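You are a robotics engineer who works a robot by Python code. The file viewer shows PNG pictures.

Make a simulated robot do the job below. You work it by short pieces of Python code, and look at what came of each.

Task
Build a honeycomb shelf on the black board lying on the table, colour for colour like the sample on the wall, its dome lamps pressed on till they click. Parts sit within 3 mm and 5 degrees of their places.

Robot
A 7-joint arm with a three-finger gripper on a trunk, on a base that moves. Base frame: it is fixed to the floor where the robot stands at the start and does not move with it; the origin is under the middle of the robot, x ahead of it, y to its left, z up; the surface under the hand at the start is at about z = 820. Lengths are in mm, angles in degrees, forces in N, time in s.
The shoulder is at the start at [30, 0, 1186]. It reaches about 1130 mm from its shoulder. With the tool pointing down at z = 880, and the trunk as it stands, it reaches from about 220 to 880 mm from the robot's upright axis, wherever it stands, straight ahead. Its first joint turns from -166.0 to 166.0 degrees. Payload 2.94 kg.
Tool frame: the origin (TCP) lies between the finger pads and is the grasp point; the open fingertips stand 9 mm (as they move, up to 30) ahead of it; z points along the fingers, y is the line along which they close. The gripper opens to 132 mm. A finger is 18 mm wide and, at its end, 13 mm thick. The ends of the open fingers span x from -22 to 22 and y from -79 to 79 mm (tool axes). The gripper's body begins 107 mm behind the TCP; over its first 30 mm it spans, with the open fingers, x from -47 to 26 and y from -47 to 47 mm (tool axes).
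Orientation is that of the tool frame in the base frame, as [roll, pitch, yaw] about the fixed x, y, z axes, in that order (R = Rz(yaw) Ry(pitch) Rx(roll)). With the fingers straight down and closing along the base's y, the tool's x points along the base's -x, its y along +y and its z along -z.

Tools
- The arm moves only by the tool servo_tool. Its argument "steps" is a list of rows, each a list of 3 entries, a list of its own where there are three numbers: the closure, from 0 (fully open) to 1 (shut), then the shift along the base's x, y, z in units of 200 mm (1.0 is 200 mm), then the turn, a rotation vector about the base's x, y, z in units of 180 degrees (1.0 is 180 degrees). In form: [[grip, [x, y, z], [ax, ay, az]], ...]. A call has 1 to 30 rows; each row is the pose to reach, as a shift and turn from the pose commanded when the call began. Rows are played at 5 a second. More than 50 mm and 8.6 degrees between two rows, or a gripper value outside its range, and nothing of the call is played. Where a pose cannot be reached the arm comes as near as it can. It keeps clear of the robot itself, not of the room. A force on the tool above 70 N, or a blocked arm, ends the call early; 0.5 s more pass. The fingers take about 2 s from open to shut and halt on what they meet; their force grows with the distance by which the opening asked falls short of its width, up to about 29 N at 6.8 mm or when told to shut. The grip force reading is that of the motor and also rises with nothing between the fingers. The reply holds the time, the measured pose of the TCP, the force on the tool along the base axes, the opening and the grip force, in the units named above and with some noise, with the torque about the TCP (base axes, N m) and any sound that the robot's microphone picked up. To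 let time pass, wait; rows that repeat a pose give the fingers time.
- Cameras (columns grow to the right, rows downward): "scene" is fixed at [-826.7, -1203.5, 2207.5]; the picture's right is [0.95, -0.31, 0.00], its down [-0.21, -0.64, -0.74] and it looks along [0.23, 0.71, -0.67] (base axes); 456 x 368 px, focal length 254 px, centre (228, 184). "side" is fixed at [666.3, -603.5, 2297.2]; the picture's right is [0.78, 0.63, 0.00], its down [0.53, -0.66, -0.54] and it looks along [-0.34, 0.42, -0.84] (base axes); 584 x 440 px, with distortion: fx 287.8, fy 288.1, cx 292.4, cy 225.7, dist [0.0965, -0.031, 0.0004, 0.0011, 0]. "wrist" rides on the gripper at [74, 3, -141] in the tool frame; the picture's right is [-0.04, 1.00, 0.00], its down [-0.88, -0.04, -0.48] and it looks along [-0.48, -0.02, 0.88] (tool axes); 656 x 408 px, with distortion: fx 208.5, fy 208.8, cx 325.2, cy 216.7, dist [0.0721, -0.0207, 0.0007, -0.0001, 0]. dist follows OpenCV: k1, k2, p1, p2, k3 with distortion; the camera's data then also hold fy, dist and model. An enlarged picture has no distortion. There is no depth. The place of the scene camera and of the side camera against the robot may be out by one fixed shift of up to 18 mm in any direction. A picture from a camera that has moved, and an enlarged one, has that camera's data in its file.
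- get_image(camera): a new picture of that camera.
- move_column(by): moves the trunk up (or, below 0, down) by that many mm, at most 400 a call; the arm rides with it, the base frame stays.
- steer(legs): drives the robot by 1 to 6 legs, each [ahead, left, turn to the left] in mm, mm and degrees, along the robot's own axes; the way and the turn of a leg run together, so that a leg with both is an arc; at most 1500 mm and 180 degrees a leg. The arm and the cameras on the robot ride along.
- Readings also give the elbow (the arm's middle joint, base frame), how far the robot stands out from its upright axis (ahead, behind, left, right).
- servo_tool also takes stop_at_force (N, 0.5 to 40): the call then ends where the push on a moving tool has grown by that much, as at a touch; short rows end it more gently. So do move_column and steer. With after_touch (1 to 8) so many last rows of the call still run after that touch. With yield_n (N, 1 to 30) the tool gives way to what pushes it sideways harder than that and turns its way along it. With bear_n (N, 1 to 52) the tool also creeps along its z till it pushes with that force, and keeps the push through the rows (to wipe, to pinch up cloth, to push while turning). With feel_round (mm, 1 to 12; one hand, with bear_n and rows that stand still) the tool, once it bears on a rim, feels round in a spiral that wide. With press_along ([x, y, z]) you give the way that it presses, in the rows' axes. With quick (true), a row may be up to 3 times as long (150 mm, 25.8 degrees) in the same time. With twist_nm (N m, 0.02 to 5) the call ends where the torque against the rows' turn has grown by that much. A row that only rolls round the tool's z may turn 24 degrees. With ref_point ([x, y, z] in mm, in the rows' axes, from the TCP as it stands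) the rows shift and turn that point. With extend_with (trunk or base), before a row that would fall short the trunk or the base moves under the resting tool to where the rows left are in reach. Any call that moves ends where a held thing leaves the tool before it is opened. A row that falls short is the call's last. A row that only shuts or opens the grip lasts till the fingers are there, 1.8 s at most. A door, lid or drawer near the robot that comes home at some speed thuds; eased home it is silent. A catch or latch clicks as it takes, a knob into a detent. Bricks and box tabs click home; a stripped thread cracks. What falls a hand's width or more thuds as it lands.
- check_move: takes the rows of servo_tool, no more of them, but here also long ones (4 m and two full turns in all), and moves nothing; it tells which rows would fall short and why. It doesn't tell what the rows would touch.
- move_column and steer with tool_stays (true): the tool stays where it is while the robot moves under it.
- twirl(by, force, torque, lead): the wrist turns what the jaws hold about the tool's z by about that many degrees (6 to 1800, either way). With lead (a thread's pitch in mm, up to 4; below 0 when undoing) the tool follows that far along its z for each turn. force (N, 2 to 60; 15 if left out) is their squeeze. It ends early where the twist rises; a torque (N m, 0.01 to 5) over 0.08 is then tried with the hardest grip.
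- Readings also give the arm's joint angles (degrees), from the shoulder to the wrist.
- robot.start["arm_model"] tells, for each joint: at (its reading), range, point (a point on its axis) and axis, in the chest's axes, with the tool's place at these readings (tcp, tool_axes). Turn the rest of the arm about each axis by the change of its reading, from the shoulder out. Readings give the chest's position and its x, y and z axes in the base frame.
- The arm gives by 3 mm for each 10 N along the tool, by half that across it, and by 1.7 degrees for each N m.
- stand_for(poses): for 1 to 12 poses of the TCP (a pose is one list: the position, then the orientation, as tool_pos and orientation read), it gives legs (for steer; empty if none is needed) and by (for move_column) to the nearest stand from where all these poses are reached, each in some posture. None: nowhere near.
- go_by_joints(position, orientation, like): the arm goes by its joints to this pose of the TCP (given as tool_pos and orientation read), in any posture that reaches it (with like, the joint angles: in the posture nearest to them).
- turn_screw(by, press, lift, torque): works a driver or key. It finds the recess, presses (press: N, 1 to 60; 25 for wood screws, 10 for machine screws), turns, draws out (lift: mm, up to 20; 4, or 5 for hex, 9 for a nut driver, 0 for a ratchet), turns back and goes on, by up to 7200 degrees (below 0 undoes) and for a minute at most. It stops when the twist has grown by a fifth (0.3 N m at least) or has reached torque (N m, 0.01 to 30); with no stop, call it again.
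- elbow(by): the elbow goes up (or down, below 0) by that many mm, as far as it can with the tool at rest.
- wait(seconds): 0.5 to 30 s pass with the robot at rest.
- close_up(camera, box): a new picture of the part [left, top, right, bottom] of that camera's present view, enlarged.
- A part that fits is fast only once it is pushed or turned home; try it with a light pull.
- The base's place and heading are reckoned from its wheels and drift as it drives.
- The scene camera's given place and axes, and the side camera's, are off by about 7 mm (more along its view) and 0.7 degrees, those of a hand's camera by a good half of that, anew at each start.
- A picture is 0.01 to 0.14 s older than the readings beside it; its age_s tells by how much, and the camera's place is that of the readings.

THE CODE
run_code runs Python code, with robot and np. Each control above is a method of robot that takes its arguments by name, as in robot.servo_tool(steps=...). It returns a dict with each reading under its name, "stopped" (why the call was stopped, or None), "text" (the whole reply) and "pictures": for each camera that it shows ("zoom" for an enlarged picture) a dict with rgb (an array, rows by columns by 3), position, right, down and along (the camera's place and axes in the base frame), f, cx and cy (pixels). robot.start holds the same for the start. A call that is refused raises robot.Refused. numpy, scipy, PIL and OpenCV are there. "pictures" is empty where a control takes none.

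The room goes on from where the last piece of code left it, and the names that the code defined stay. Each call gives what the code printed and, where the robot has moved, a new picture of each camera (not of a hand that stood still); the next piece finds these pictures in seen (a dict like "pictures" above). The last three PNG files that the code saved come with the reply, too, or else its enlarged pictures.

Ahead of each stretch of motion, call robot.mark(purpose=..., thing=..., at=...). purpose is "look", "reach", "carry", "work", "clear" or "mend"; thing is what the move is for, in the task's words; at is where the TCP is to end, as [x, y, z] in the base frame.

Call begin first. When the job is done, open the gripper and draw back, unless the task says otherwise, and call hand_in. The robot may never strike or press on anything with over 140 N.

Request:
begin()

```text
The code runs in /workdir/runs/start0.
time: 0.0
tool_pos: [286.1, -409.8, 1101.1]
orientation: [179.9, -0.1, 179.9]
ft_force: [-0.3, -0.4, -0.4]
torque: [0.01, 0.0, -0.02]
gripper_width: 132.2
finger_force: 0.0
joint angles: [58.2, 0.0, 24.4, 104.2, 0.0, 51.3, -58.2]
elbow: [97.7, -113.0, 1597.9]
trunk travel left (down, up): [-250.0, 290.0]
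robot x, y, heading: [0.9, 2.2, -0.1]
stands out: [348.0, 270.0, 270.0, 497.0]
chest position: [1.9, -2.6, 1185.1]
chest axes: [[1.0, 0.0, -0.0022], [0.0, 1.0, 0.0017], [0.0022, -0.0017, 1.0]]
at 0 s; pictures: scene, wrist, side
```

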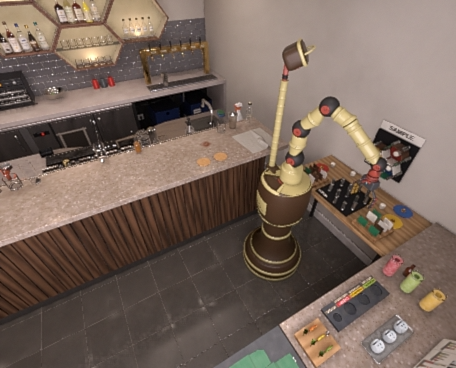

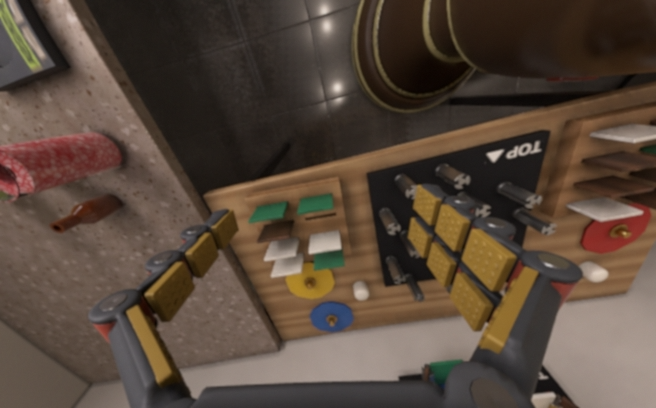

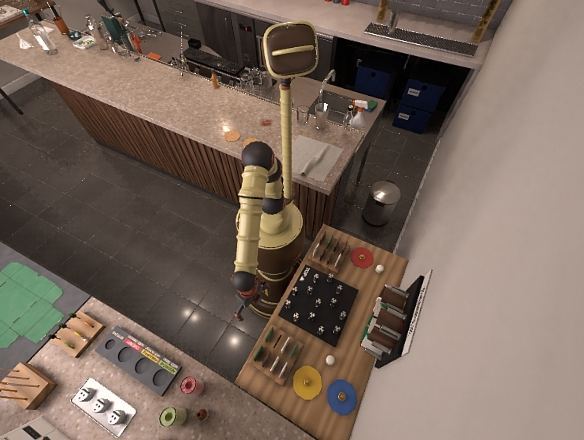

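```python
import os, json
from PIL import Image
print(os.getcwd())
print({k:v for k,v in robot.start.items() if k not in('pictures',)})
for k,v in robot.start['pictures'].items(): print(k,{a:b for a,b in v.items() if a!='rgb'})
r1=robot.close_up(camera='scene',box=[360,110,436,190])
r2=robot.close_up(camera='side',box=[345,260,445,375])
r3=robot.close_up(camera='side',box=[270,255,370,355])
print(r1['text'])
print({a:b for a,b in r1['pictures']['zoom'].items() if a!='rgb'}, r1['pictures']['zoom']['rgb'].shape)
```

```text
/workdir/runs/start0
{'stopped': None, 'text': 'time: 0.0\ntool_pos: [286.1, -409.8, 1101.1]\norientation: [179.9, -0.1, 179.9]\nft_force: [-0.3, -0.4, -0.4]\ntorque: [0.01, 0.0, -0.02]\ngripper_width: 132.2\nfinger_force: 0.0\njoint angles: [58.2, 0.0, 24.4, 104.2, 0.0, 51.3, -58.2]\nelbow: [97.7, -113.0, 1597.9]\ntrunk travel left (down, up): [-250.0, 290.0]\nrobot x, y, heading: [0.9, 2.2, -0.1]\nstands out: [348.0, 270.0, 270.0, 497.0]\nchest position: [1.9, -2.6, 1185.1]\nchest axes: [[1.0, 0.0, -0.0022], [0.0, 1.0, 0.0017], [0.0022, -0.0017, 1.0]]', 'time': 0.0, 'tool_pos': [286.1, -409.8, 1101.1], 'orientation': [179.9, -0.1, 179.9], 'ft_force': [-0.3, -0.4, -0.4], 'torque': [0.01, 0.0, -0.02], 'gripper_width': 132.2, 'finger_force': 0.0, 'joint angles': [58.2, 0.0, 24.4, 104.2, 0.0, 51.3, -58.2], 'elbow': [97.7, -113.0, 1597.9], 'trunk travel left (down, up)': [-250.0, 290.0], 'robot x, y, heading': [0.9, 2.2, -0.1], 'stands out': [348.0, 270.0, 270.0, 497.0], 'chest position': [1.9, -2.6, 1185.1], 'chest axes': [[1.0, 0.0, -0.0022], [0.0, 1.0, 0.0017], [0.0022, -0.0017, 1.0]], 'arm_model': {'at': [58.16, 0.03, 24.44, 104.16, 0.04, 51.3, -58.19], 'range': [[-164.0, 164.0], [-84.0, 118.0], [-26.0, 95.0], [2.0, 147.0], [-164.0, 164.0], [-115.0, 115.0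], [-172.0, 172.0]], 'point': [[27.8, 1.7, -176.9], [27.4, 2.1, 1.1], [27.0, 2.3, 224.7], [95.4, -108.2, 411.4], [163.7, -218.0, 361.7], [279.7, -404.6, 187.0], [279.9, -404.7, 117.0]], 'axis': [[0.0022, -0.0017, -1.0], [0.8496, 0.5275, 0.0009], [0.8496, 0.5275, 0.0009], [0.8496, 0.5275, 0.0009], [0.4134, -0.6647, -0.6223], [0.8498, 0.5271, 0.0014], [0.0032, -0.0024, -1.0]], 'slides': [False, False, False, False, False, False, False], 'tcp': [280.6, -405.2, -81.0], 'tool_axes': [[-1.0, 0.0, -0.0032], [0.0, 1.0, -0.0024], [0.0032, -0.0024, -1.0]]}}
scene {'position': array([ -826.7, -1203.5,  2207.5]), 'right': array([ 0.9519, -0.3063,  0.    ]), 'down': array([-0.2057, -0.6393, -0.7409]), 'along': array([ 0.2269,  0.7053, -0.6716]), 'f': 254.1, 'cx': 228.0, 'cy': 184.0, 'age_s': 0.12}
wrist {'position': array([ 212.6, -404.7, 1242. ]), 'right': array([4.330e-02, 9.991e-01, 8.000e-04]), 'down': array([ 0.8789, -0.0385,  0.4754]), 'along': array([ 0.4749, -0.0198, -0.8798]), 'f': 208.5, 'cx': 325.2, 'cy': 216.7, 'fy': 208.8, 'dist': array([ 0.0721, -0.0207,  0.0007, -0.0001,  0.    ]), 'model': 'radial', 'age_s': 0.041}
side {'position': array([ 666.3, -603.5, 2297.2]), 'right': array([0.7794, 0.6265, 0.    ]), 'down': array([ 0.5281, -0.6571, -0.5378]), 'along': array([-0.3369,  0.4192, -0.843 ]), 'f': 287.8, 'cx': 292.4, 'cy': 225.7, 'fy': 288.1, 'dist': array([ 0.0965, -0.031 ,  0.0004,  0.0011,  0.    ]), 'model': 'radial', 'age_s': 0.071}
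4.60 times; it has an f, cx and cy of its own
{'position': array([ -826.7, -1203.5,  2207.5]), 'right': array([ 0.9519, -0.3063,  0.    ]), 'down': array([-0.2057, -0.6393, -0.7409]), 'along': array([ 0.2269,  0.7053, -0.6716]), 'f': 1168.8, 'cx': -554.0, 'cy': 340.4, 'age_s': 0.12} (368, 456, 3)
at 0 s; pictures: 002_zoom.png, 003_zoom.png, 004_zoom.png
```

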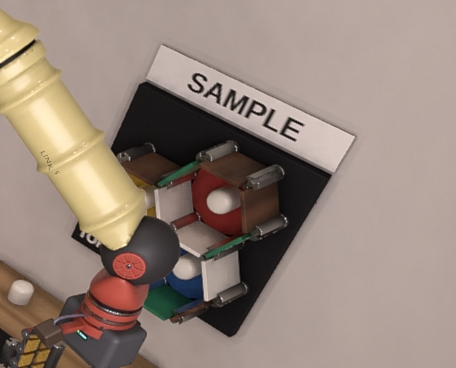

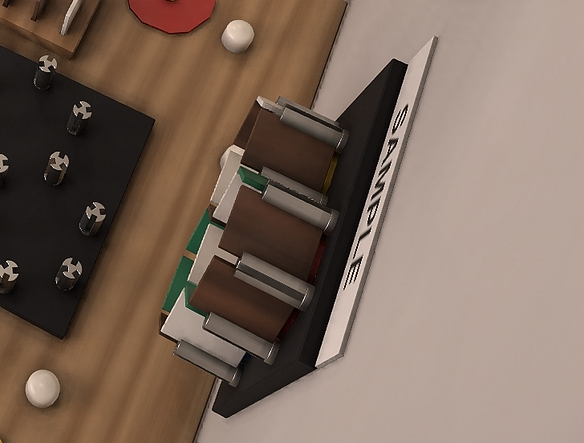

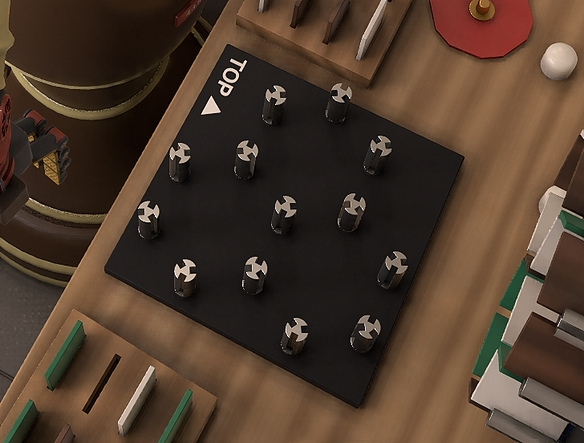

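```python
def zoom(cam,box,name=None):
    r=robot.close_up(camera=cam,box=box)
    p=r['pictures']['zoom']
    if name: Image.fromarray(p['rgb']).save(name)
    return p
Z={}
Z['rackA']=zoom('side',[240,318,325,392])
Z['rackB']=zoom('side',[295,215,392,288])
Z['discs']=zoom('side',[280,345,370,425])
```

```text
at 0 s; pictures: 005_zoom.png, 006_zoom.png, 007_zoom.png
```

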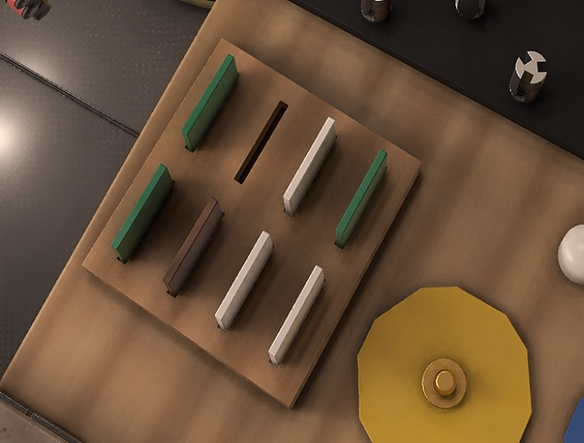

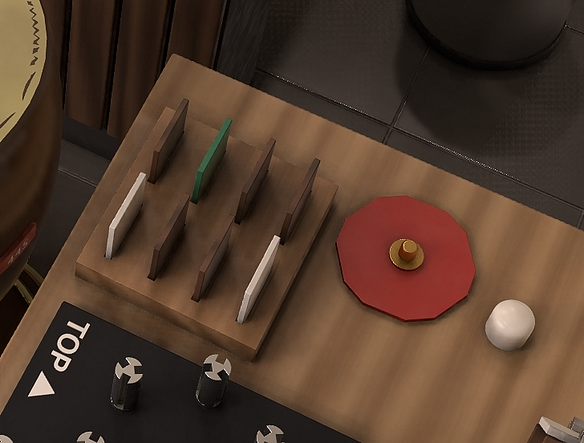

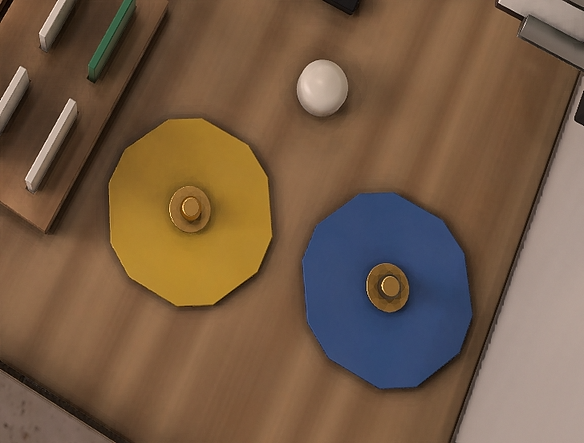

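```python
Z['w1']=zoom('wrist',[230,170,390,340])
Z['w2']=zoom('wrist',[360,120,656,310])
Z['s1']=zoom('scene',[295,145,435,260])
```

```text
at 0 s; pictures: 008_zoom.png, 009_zoom.png, 010_zoom.png
```

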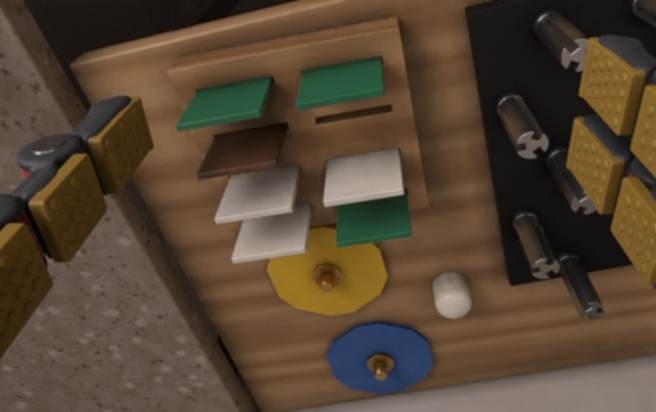

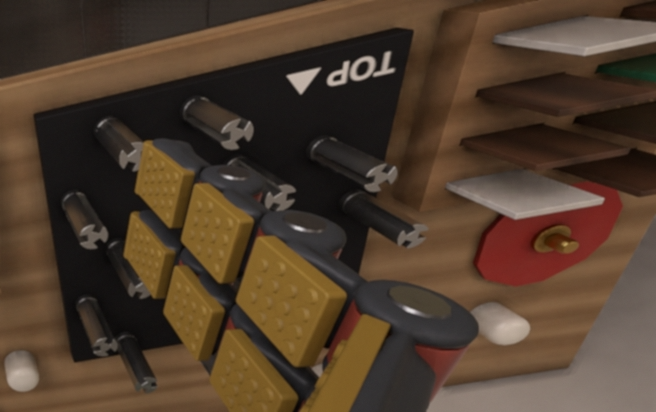

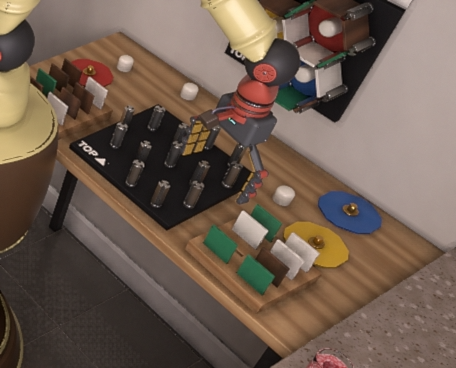

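```python
import cv2, pickle
from scipy.spatial.transform import Rotation as Rot
from scipy.optimize import least_squares
def Kd(p):
    K=np.array([[p['f'],0,p['cx']],[0,p.get('fy',p['f']),p['cy']],[0,0,1.]])
    return K,np.array(p.get('dist',np.zeros(5)),float)
def Rc(p):
    M=np.array([p['right'],p['down'],p['along']],float)
    U,S,Vt=np.linalg.svd(M); return U@Vt
def ray(p,uv):
    K,d=Kd(p)
    n=cv2.undistortPointsIter(np.array(uv,float).reshape(-1,1,2),K,d,None,None,(3,100,1e-9)).reshape(-1,2)
    v=np.c_[n,np.ones(len(n))]@Rc(p)
    return v/np.linalg.norm(v,axis=1,keepdims=True)
def onz(p,uv,z):
    v=ray(p,uv); t=(z-p['position'][2])/v[:,2]
    return p['position']+v*t[:,None]
def proj(p,X):
    X=np.array(X,float).reshape(-1,3)
    c=(X-p['position'])@Rc(p).T
    K,d=Kd(p)
    x=c[:,0]/c[:,2];y=c[:,1]/c[:,2];r2=x*x+y*y
    k=1+d[0]*r2+d[1]*r2*r2+d[4]*r2**3
    xd=x*k+2*d[2]*x*y+d[3]*(r2+2*x*x); yd=y*k+d[2]*(r2+2*y*y)+2*d[3]*x*y
    return np.c_[K[0,0]*xd+K[0,2],K[1,1]*yd+K[1,2]]
def tri(obs):
    A=np.zeros((3,3));b=np.zeros(3)
    for p,uv in obs:
        v=ray(p,uv)[0];M=np.eye(3)-np.outer(v,v);A+=M;b+=M@p['position']
    X=np.linalg.solve(A,b)
    return X,[np.linalg.norm(np.cross(X-p['position'],ray(p,uv)[0])) for p,uv in obs]
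def up(p,name,s=2,box=None):
    im=p['rgb'] if isinstance(p,dict) else p
    if box: im=im[box[1]:box[3],box[0]:box[2]]
    Image.fromarray(cv2.resize(im,None,fx=s,fy=s,interpolation=cv2.INTER_CUBIC)).save(name)
Z['board']=r3['pictures']['zoom']
Z['sampS']=r1['pictures']['zoom']; Z['sampD']=r2['pictures']['zoom']
Z['sb']=zoom('scene',[310,165,386,226])
Z['ss']=zoom('scene',[362,125,426,186])
up(Z['sb'],'a.png',2); up(Z['ss'],'b.png',2); up(Z['board'],'c.png',2)
print(os.listdir('.'))
```

```text
['now.json', '.link', '.new', 'a.png', '.mark', 'c.png', '.shown', 'printed.txt', 'pics', 'b.png']
at 0 s; pictures: a.png, b.png, c.png
```

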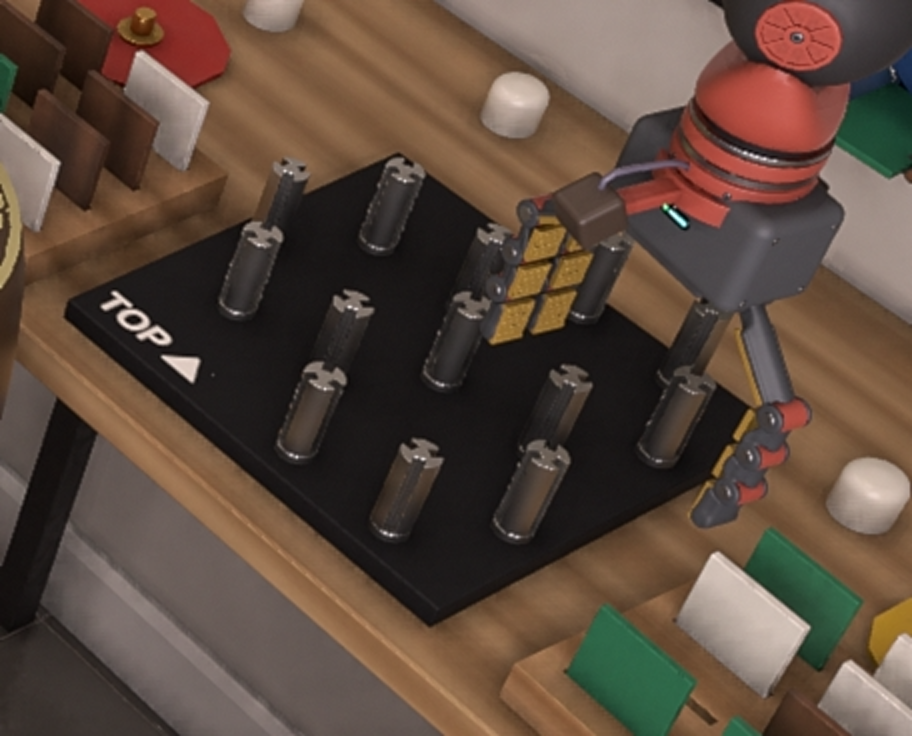

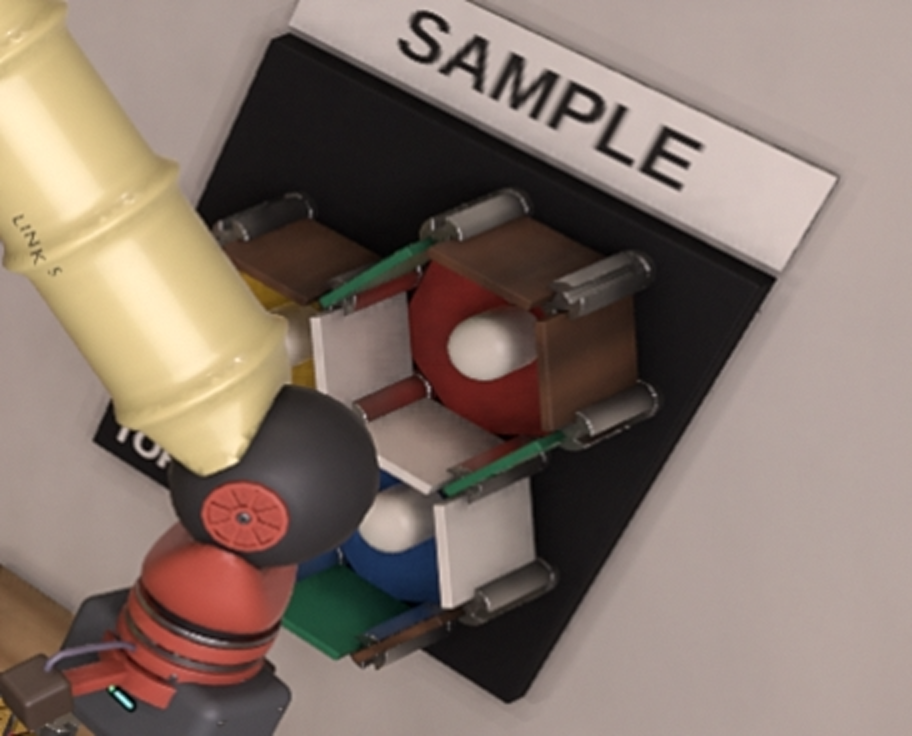

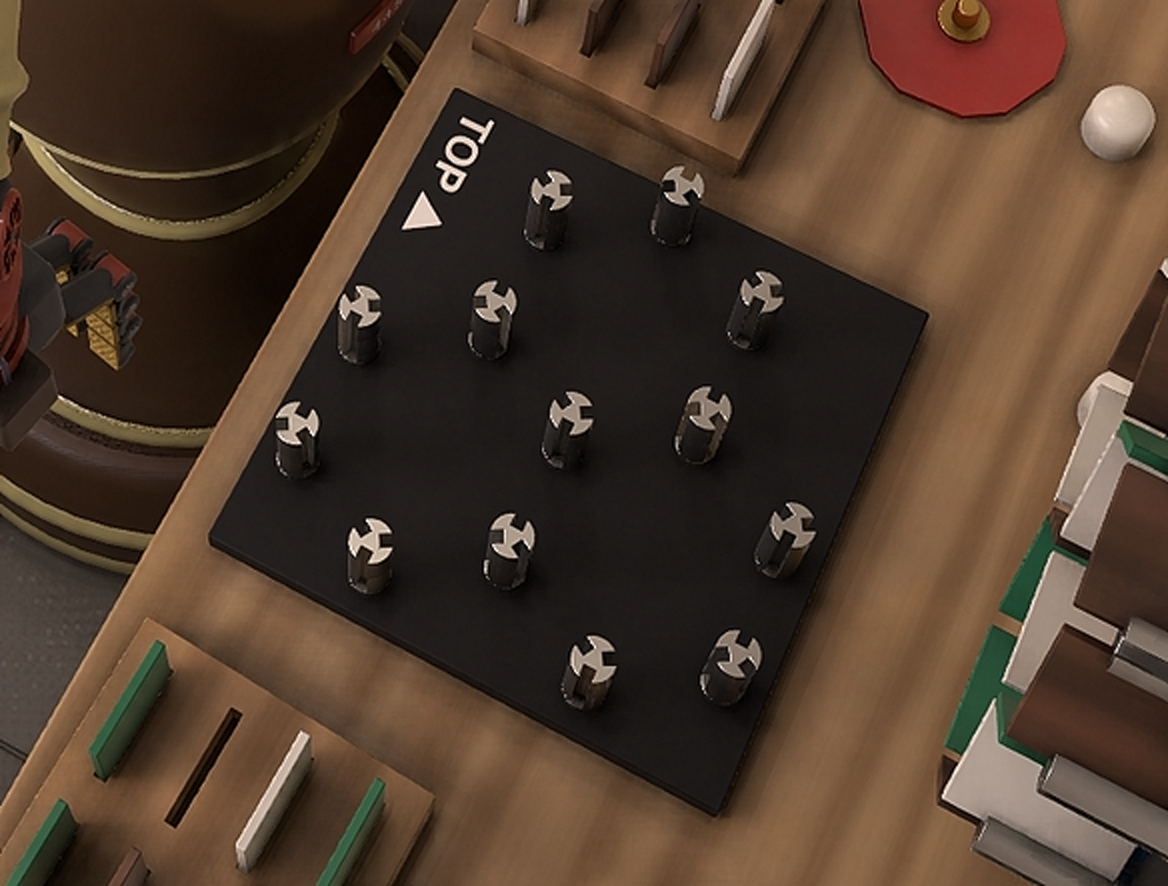

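```python
np.set_printoptions(precision=1,suppress=True,linewidth=160)
sd=dict(a=(551,190),b=(683,186),c=(762,291),d=(495,300),e=(360,305),f=(297,423),g=(571,413),h=(709,408),i=(792,525),j=(512,536),k=(370,540),l=(592,658),m=(738,653),C1=(457,89),C2=(929,314),C4=(210,537),C3=(718,810))
sc=dict(a=(262,237),b=(289,168),c=(404,170),d=(351,302),e=(324,377),f=(421,452),g=(470,305),h=(492,237),j=(570,378),k=(547,455),l=(693,382),C1=(68,302),C2=(398,153),C4=(434,612))
h2=lambda uv,s=2:((np.array(uv,float)+0.5)/s-0.5)
for k in sc:
    X,e=tri([(Z['board'],h2(sd[k])),(Z['sb'],h2(sc[k]))]); print(k,X,np.array(e))
for k in sd:
    print(k,onz(Z['board'],h2(sd[k]),875 if len(k)==1 else 830))
```

```text
a [390.3 -60.7 876.1] [1.7 1.7]
b [448.2  -9.  875.8] [3. 3.]
c [519.9 -33.7 875.6] [2.8 2.8]
d [ 405.  -134.3  879.1] [2.9 2.9]
e [ 347.6 -185.6  879.5] [2. 2.]
f [ 362.8 -260.2  881.3] [3. 3.]
g [ 476.6 -159.   877.4] [3.6 3.6]
h [ 534.3 -107.3  874.3] [3.9 3.9]
j [ 491.8 -234.2  879.1] [3.7 3.7]
k [ 433.9 -284.9  880.6] [3. 3.]
l [ 562.9 -259.   877.8] [3.3 3.3]
C1 [291.5 -17.3 807.8] [1.4 1.4]
C2 [598.2  44.8 805.5] [2.9 2.9]
C4 [ 350.6 -324.3  810.4] [3.4 3.4]
a [[390.8 -61.9 875. ]]
b [[449.4 -11.7 875. ]]
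c [[521.  -36.2 875. ]]
d [[ 405.6 -135.8  875. ]]
e [[ 347.5 -186.3  875. ]]
f [[ 362.7 -261.5  875. ]]
g [[ 477.8 -161.7  875. ]]
h [[ 536.  -111.4  875. ]]
i [[ 607.7 -136.7  875. ]]
j [[ 492.8 -236.7  875. ]]
k [[ 434.2 -286.5  875. ]]
l [[ 564.1 -261.5  875. ]]
m [[ 622.7 -211.   875. ]]
C1 [[297.8 -27.5 830. ]]
C2 [[600.4  31.3 830. ]]
C4 [[ 356.2 -331.2  830. ]]
C3 [[ 658.4 -272.1  830. ]]
at 0 s; pictures: none, as the robot has not moved
```

```python
Z['sA']=zoom('scene',[345,195,421,256])
Z['sB']=zoom('scene',[295,145,371,206])
up(Z['sA'],'a.png',2); up(Z['sB'],'b.png',2); up(Z['rackA'],'c.png',2)
```

```text
at 0 s; pictures: a.png, b.png, c.png
```

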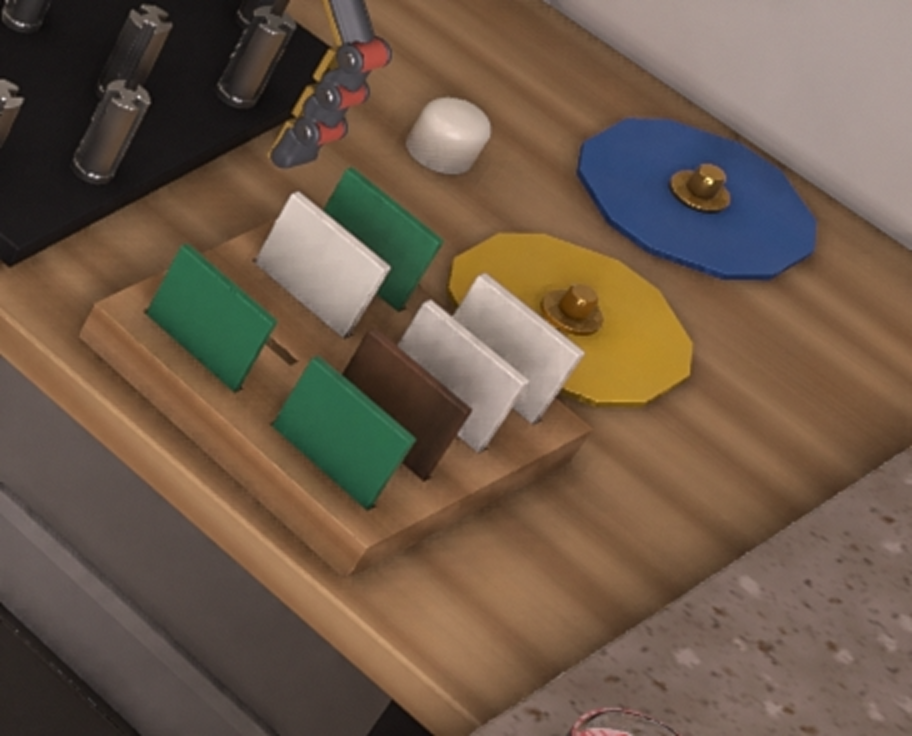

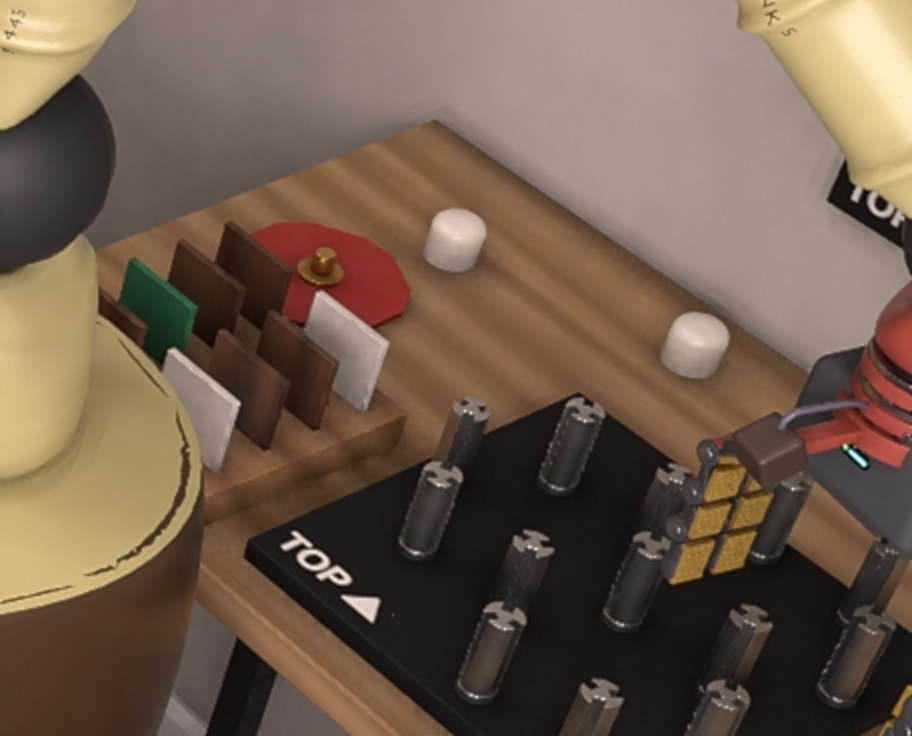

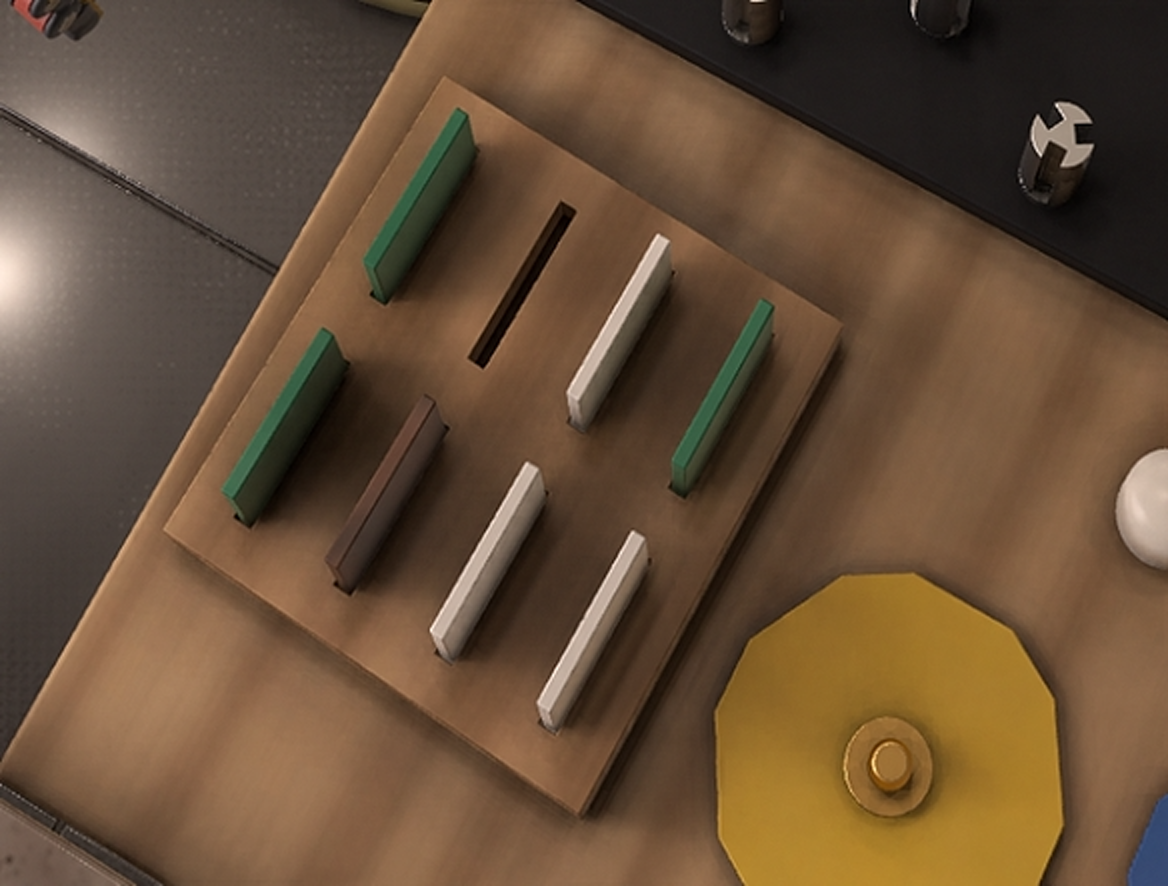

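```python
up(Z['rackB'],'a.png',2); up(Z['discs'],'b.png',2); up(Z['sampD'],'c.png',2)
```

```text
at 0 s; pictures: a.png, b.png, c.png
```

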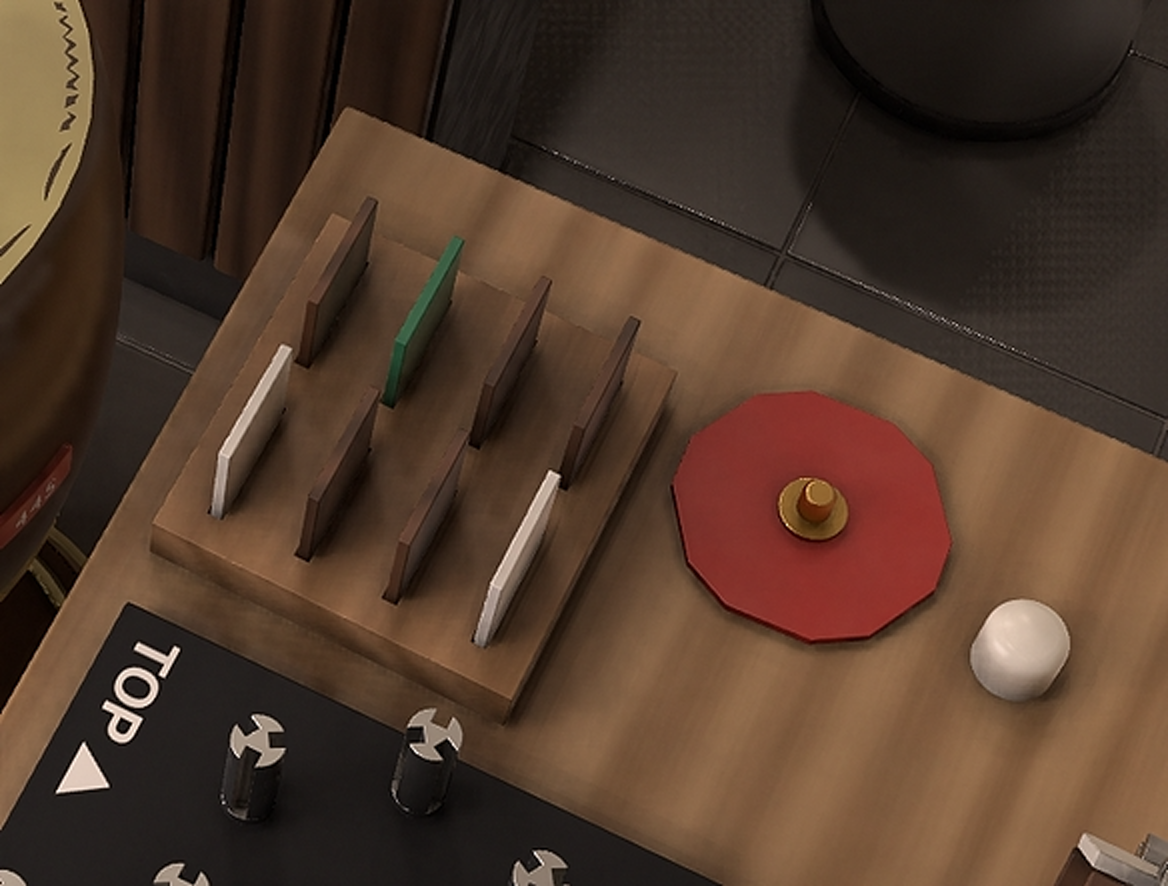

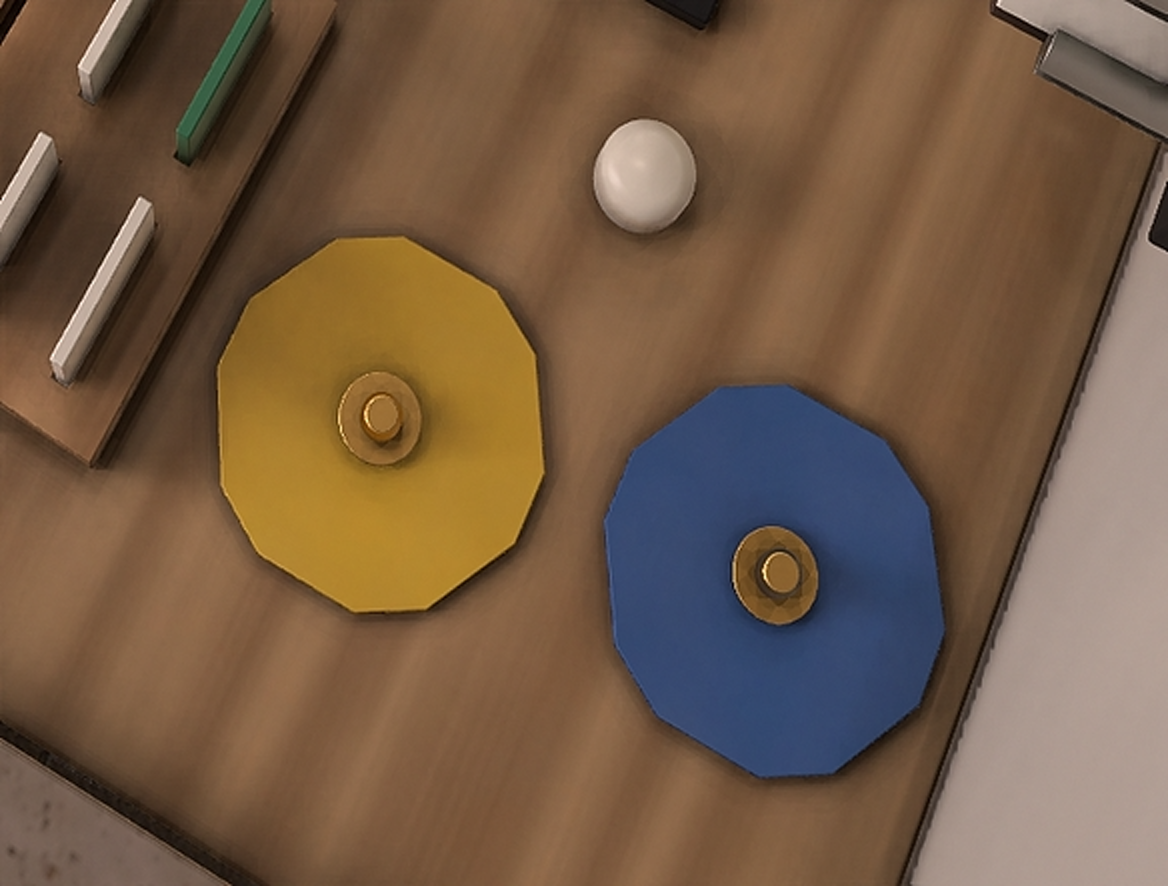

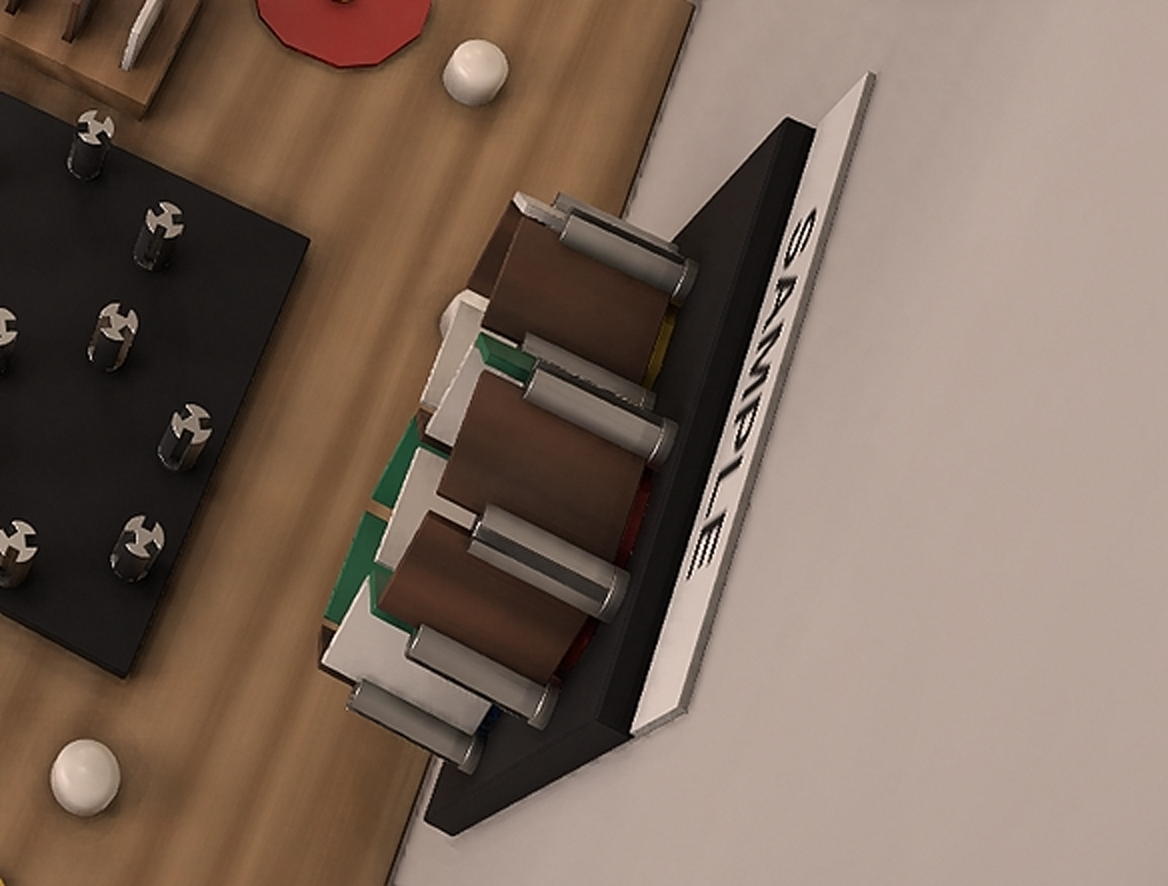

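```python
up(Z['w1'],'a.png',2); up(Z['w2'],'b.png',2)
Z['wf']=zoom('wrist',[0,0,656,408]); up(Z['wf'],'c.png',2)
```

```text
at 0 s; pictures: a.png, b.png, c.png
```

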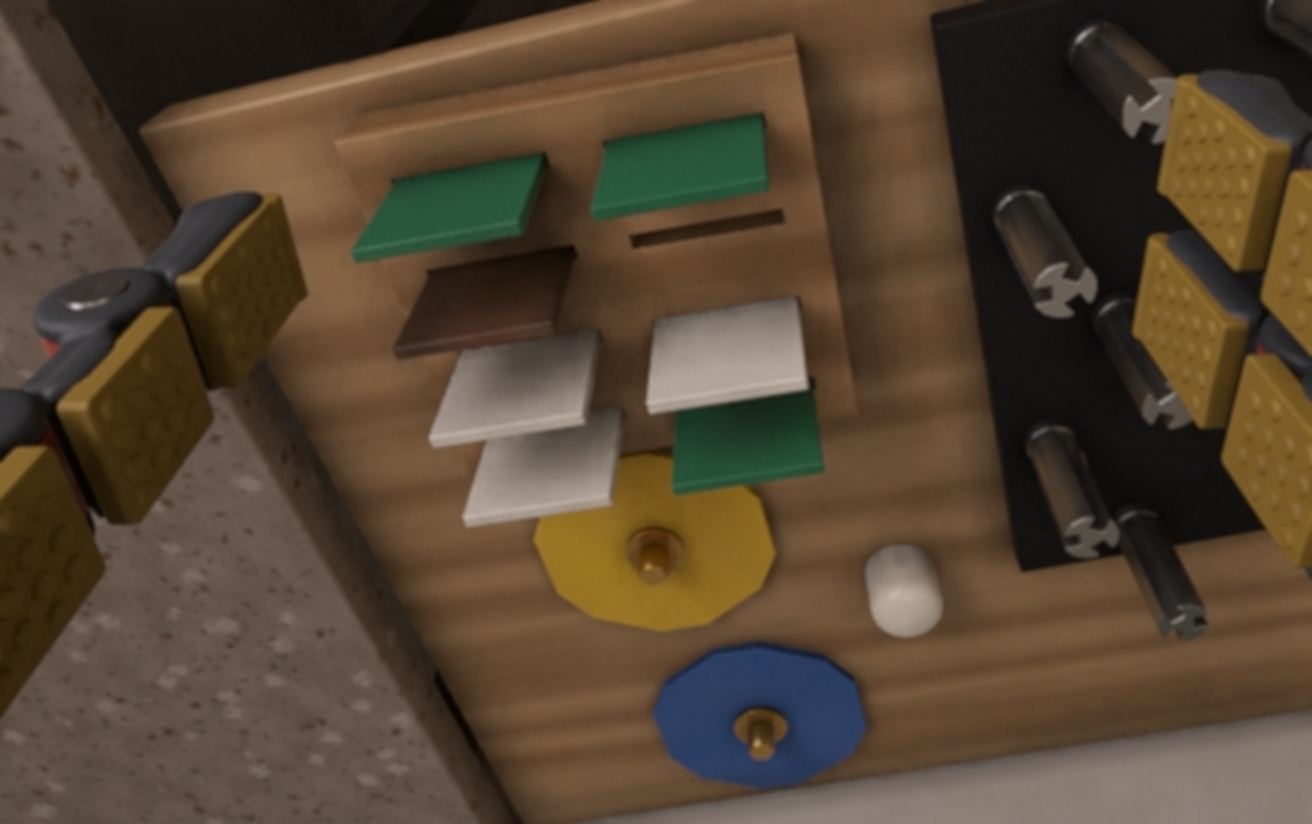

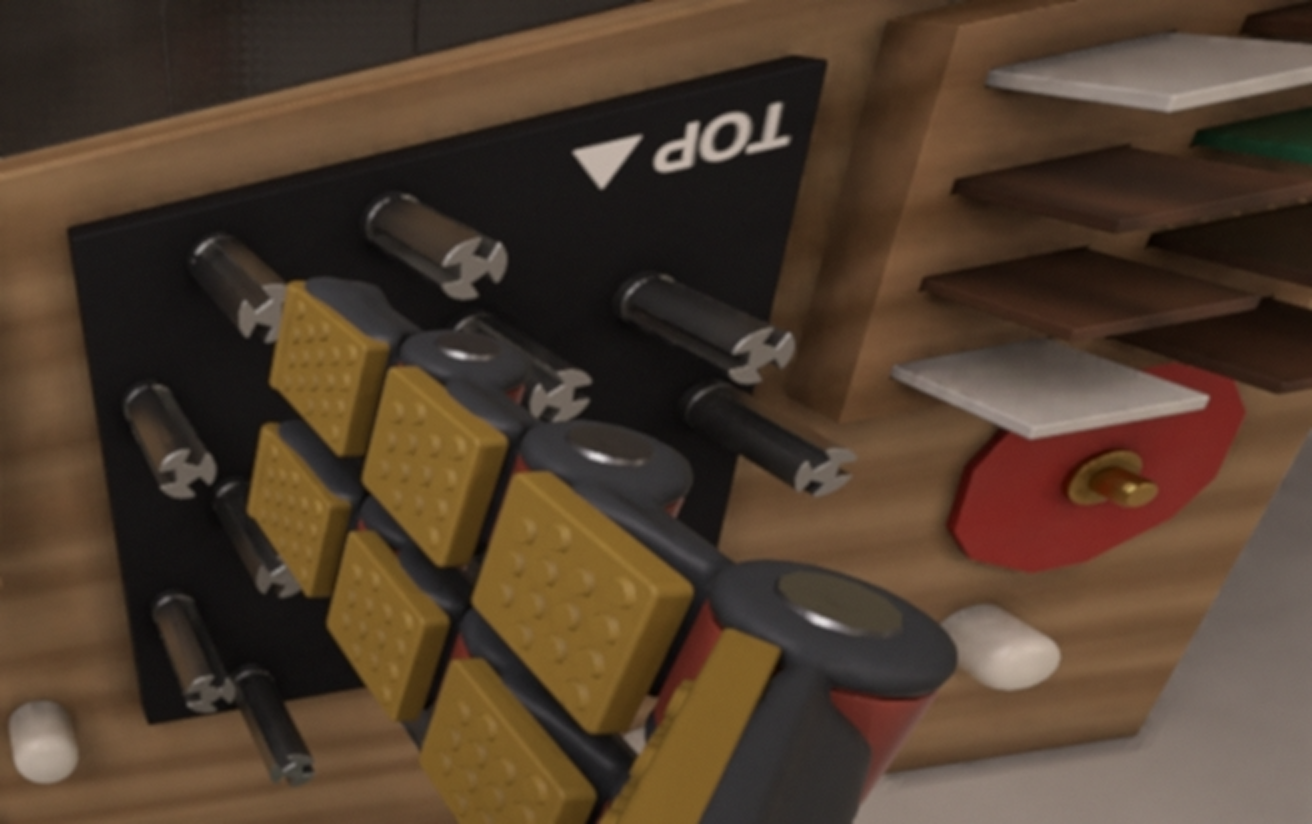

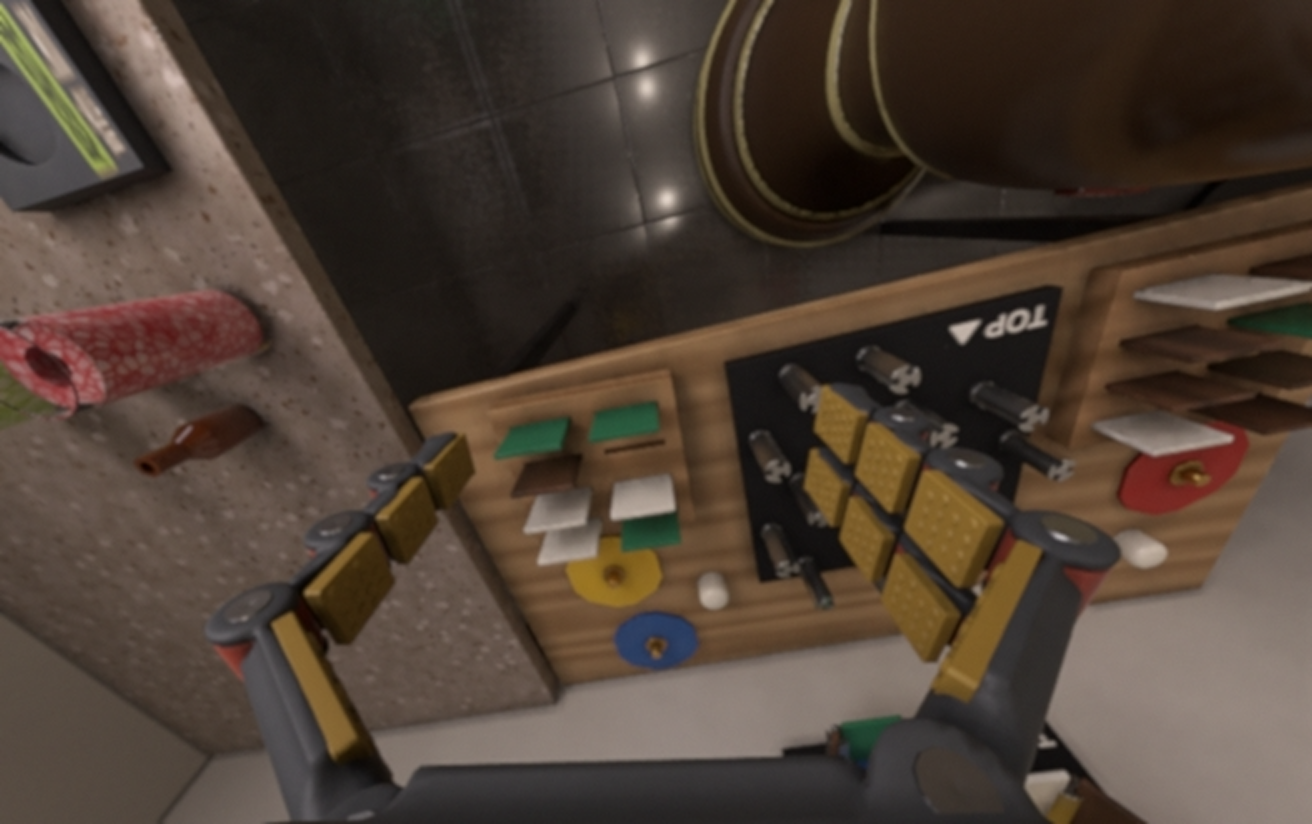

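```python
OBS=[]  # (cam key, picture, name, uv)
def add(cam,p,d,s=2):
    for k,uv in d.items(): OBS.append((cam,p,k,h2(uv,s)))
add('side',Z['board'],sd); add('scene',Z['sb'],sc)
def pl(d): 
    o={}
    for k,(a,b) in d.items():
        if a: o[k+'+']=a
        if b: o[k+'-']=b
    return o
add('side',Z['rackA'],pl(dict(A0=((461,110),(371,265)),A2=((662,237),(574,395)),A3=((767,301),(679,461)),A4=((328,331),(230,494)),A5=((429,398),(332,565)),A6=((532,465),(437,633)),A7=((637,534),(544,704)))))
add('scene',Z['sA'],pl(dict(A0=((186,246),(274,321)),A2=((298,194),(388,268)),A3=((351,170),(441,242)),A4=((319,358),(413,440)),A5=((374,331),(469,411)),A6=((430,301),(526,382)),A7=((484,275),(582,353)))))
add('wrist',Z['w1'],pl(dict(A0=((767,187),(593,214)),A2=((809,386),(647,409)),A3=((823,469),(675,490)),A4=((519,231),(355,256)),A5=((554,329),(395,353)),A6=((585,420),(430,441)),A7=((610,500),(464,521)))))
add('side',Z['rackB'],pl(dict(B0=((286,348),(223,455)),B1=((373,391),(312,501)),B2=((463,432),(404,542)),B3=((553,474),(494,588)),B4=((371,199),(313,301)),B5=((458,239),(401,342)),B6=((545,279),(490,384)),B7=((634,319),(579,426)))))
add('scene',Z['sB'],pl(dict(B0=((172,349),(239,403)),B1=((222,330),(288,383)),B2=((272,311),(337,363)),B3=((320,292),(388,344)),B5=((133,259),(196,307)),B6=((181,241),(244,290)),B7=((229,223),(292,270)))))
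add('wrist',Z['w2'],pl(dict(B0=(None,(1171,105)),B1=(None,(1117,226)),B2=((1258,299),(1082,332)),B3=((1206,400),(1031,433)))))
add('wrist',Z['w2'],dict(e=(476,267),a=(764,355),b=(826,472),d=(562,394),k=(188,472),l=(210,693),m=(293,769),C1=(826,63),C4=(70,237),C3=(148,722),pr=(1138,492)))
add('side',Z['rackB'],dict(pr=(818,492),RB1=(153,522),RB2=(511,697))); add('scene',Z['sB'],dict(pr=(325,254),RB2=(406,413)))
add('side',Z['discs'],dict(py=(381,411),pb=(781,571))); add('scene',Z['sA'],dict(py=(582,293),pb=(710,172),RA1=(95,305),RA2=(365,548),RA3=(591,432))); add('wrist',Z['w1'],dict(py=(654,571),pb=(761,748),RA1=(798,52),RA2=(335,143),RA4=(858,414)))
add('side',Z['rackA'],dict(RA1=(445,76),RA2=(164,530),RA3=(580,816),RA4=(843,322)))
# sample corners
add('side',Z['sampD'],dict(S1=(787,117),S2=(598,719),S3=(425,821))); add('scene',Z['ss'],dict(S1=(272,38),S2=(762,282),S3=(508,702)))
def adj(p,d):
    q=dict(p); R=Rot.from_rotvec(np.radians(d[3:6])).as_matrix()
    q['position']=p['position']+d[:3]
    for k in('right','down','along'): q[k]=R@p[k]
    return q
from collections import Counter
cnt=Counter(o[2] for o in OBS); names=[k for k in cnt if cnt[k]>1]
X0=np.array([tri([(o[1],o[3]) for o in OBS if o[2]==k])[0] for k in names])
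def res(x):
    sh=x[:3]; D=dict(scene=x[3:9]+np.r_[sh,0,0,0],side=x[9:15]+np.r_[sh,0,0,0],wrist=x[15:21]); P=x[21:].reshape(-1,3)
    r=[sh/9,x[3:6]/5,x[6:9]/0.45,x[9:12]/5,x[12:15]/0.45,x[15:18]/2.5,x[18:21]/0.3]
    for c,p,k,uv in OBS:
        if k in names: r.append((proj(adj(p,D[c]),P[names.index(k)])[0]-uv)/0.8)
    return np.concatenate(r)
s=least_squares(res,np.r_[np.zeros(21),X0.ravel()],loss='soft_l1')
x=s.x; print(x[:21].round(2), np.sqrt(np.mean(s.fun**2)))
PT=dict(zip(names,x[21:].reshape(-1,3)))
DC=dict(scene=x[3:9]+np.r_[x[:3],0,0,0],side=x[9:15]+np.r_[x[:3],0,0,0],wrist=x[15:21])
for k in names: print(k,PT[k])
```

```text
[-8.   5.9  7.6  0.3 -0.   4.7  0.2 -0.2 -0.2 -2.4  1.6 -1.7  0.   0.2  0.4  0.5 -0.4 -0.5  0.2 -0.2 -0.1] 0.550090234242079
a [377.6 -67.7 915.1]
b [434.5 -17.9 914.2]
c [504.7 -41.8 914. ]
d [ 392.5 -139.9  913.8]
e [ 336.3 -189.6  914.6]
f [ 351.4 -262.7  915. ]
g [ 462.9 -163.9  913.4]
h [ 519.2 -113.7  911.6]
j [ 478.3 -237.5  914.1]
k [ 421.6 -286.9  914.7]
l [ 548.3 -262.   914.4]
m [ 605.3 -212.2  913.7]
C1 [280.6 -25.1 846.4]
C2 [580.6  34.2 847.3]
C4 [ 339.9 -326.8  845.5]
C3 [ 640.  -266.5  847.2]
A0+ [ 371.  -397.4  920.2]
A0- [ 380.8 -458.9  917.7]
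A2+ [ 457.8 -384.7  920.3]
A2- [ 467.2 -446.5  919.1]
A3+ [ 501.2 -378.1  919.2]
A3- [ 510.3 -439.3  918.4]
A4+ [ 384.9 -486.1  919.7]
A4- [ 393.9 -547.5  917.7]
A5+ [ 428.  -479.6  918.5]
A5- [ 437.2 -541.5  917.4]
A6+ [ 471.1 -473.   919.5]
A6- [ 480.  -535.   918.5]
A7+ [ 514.  -466.9  919. ]
A7- [ 523.2 -528.4  919.1]
B0+ [276.1  90.6 919.2]
B0- [287.5  28.4 919.4]
B1+ [319.2  97.8 918.9]
B1- [330.3  36.3 918.4]
B2+ [361.9 106.  918.9]
B2- [372.3  45.7 919.7]
B3+ [404.8 113.7 918.9]
B3- [416.4  51.3 919.4]
B5+ [303.4 186.5 918.6]
B5- [314.9 124.9 920.2]
B6+ [346.3 194.2 918.3]
B6- [357.9 133.3 918.4]
B7+ [389.5 202.  918.5]
B7- [400.7 140.5 919.3]
pr [493.7 214.2 856. ]
RB2 [442.   40.3 860.2]
py [ 624.  -460.6  855.3]
pb [ 771.2 -408.7  855.4]
RA1 [ 344.7 -382.6  859. ]
RA2 [ 372.8 -569.3  860.1]
RA3 [ 550.2 -543.6  857.2]
RA4 [ 521.3 -356.4  860.3]
S1 [ 748.5   48.2 1273. ]
S2 [ 808.6 -253.  1274.6]
S3 [ 807.2 -253.8  966.8]
at 0 s; pictures: none, as the robot has not moved
```

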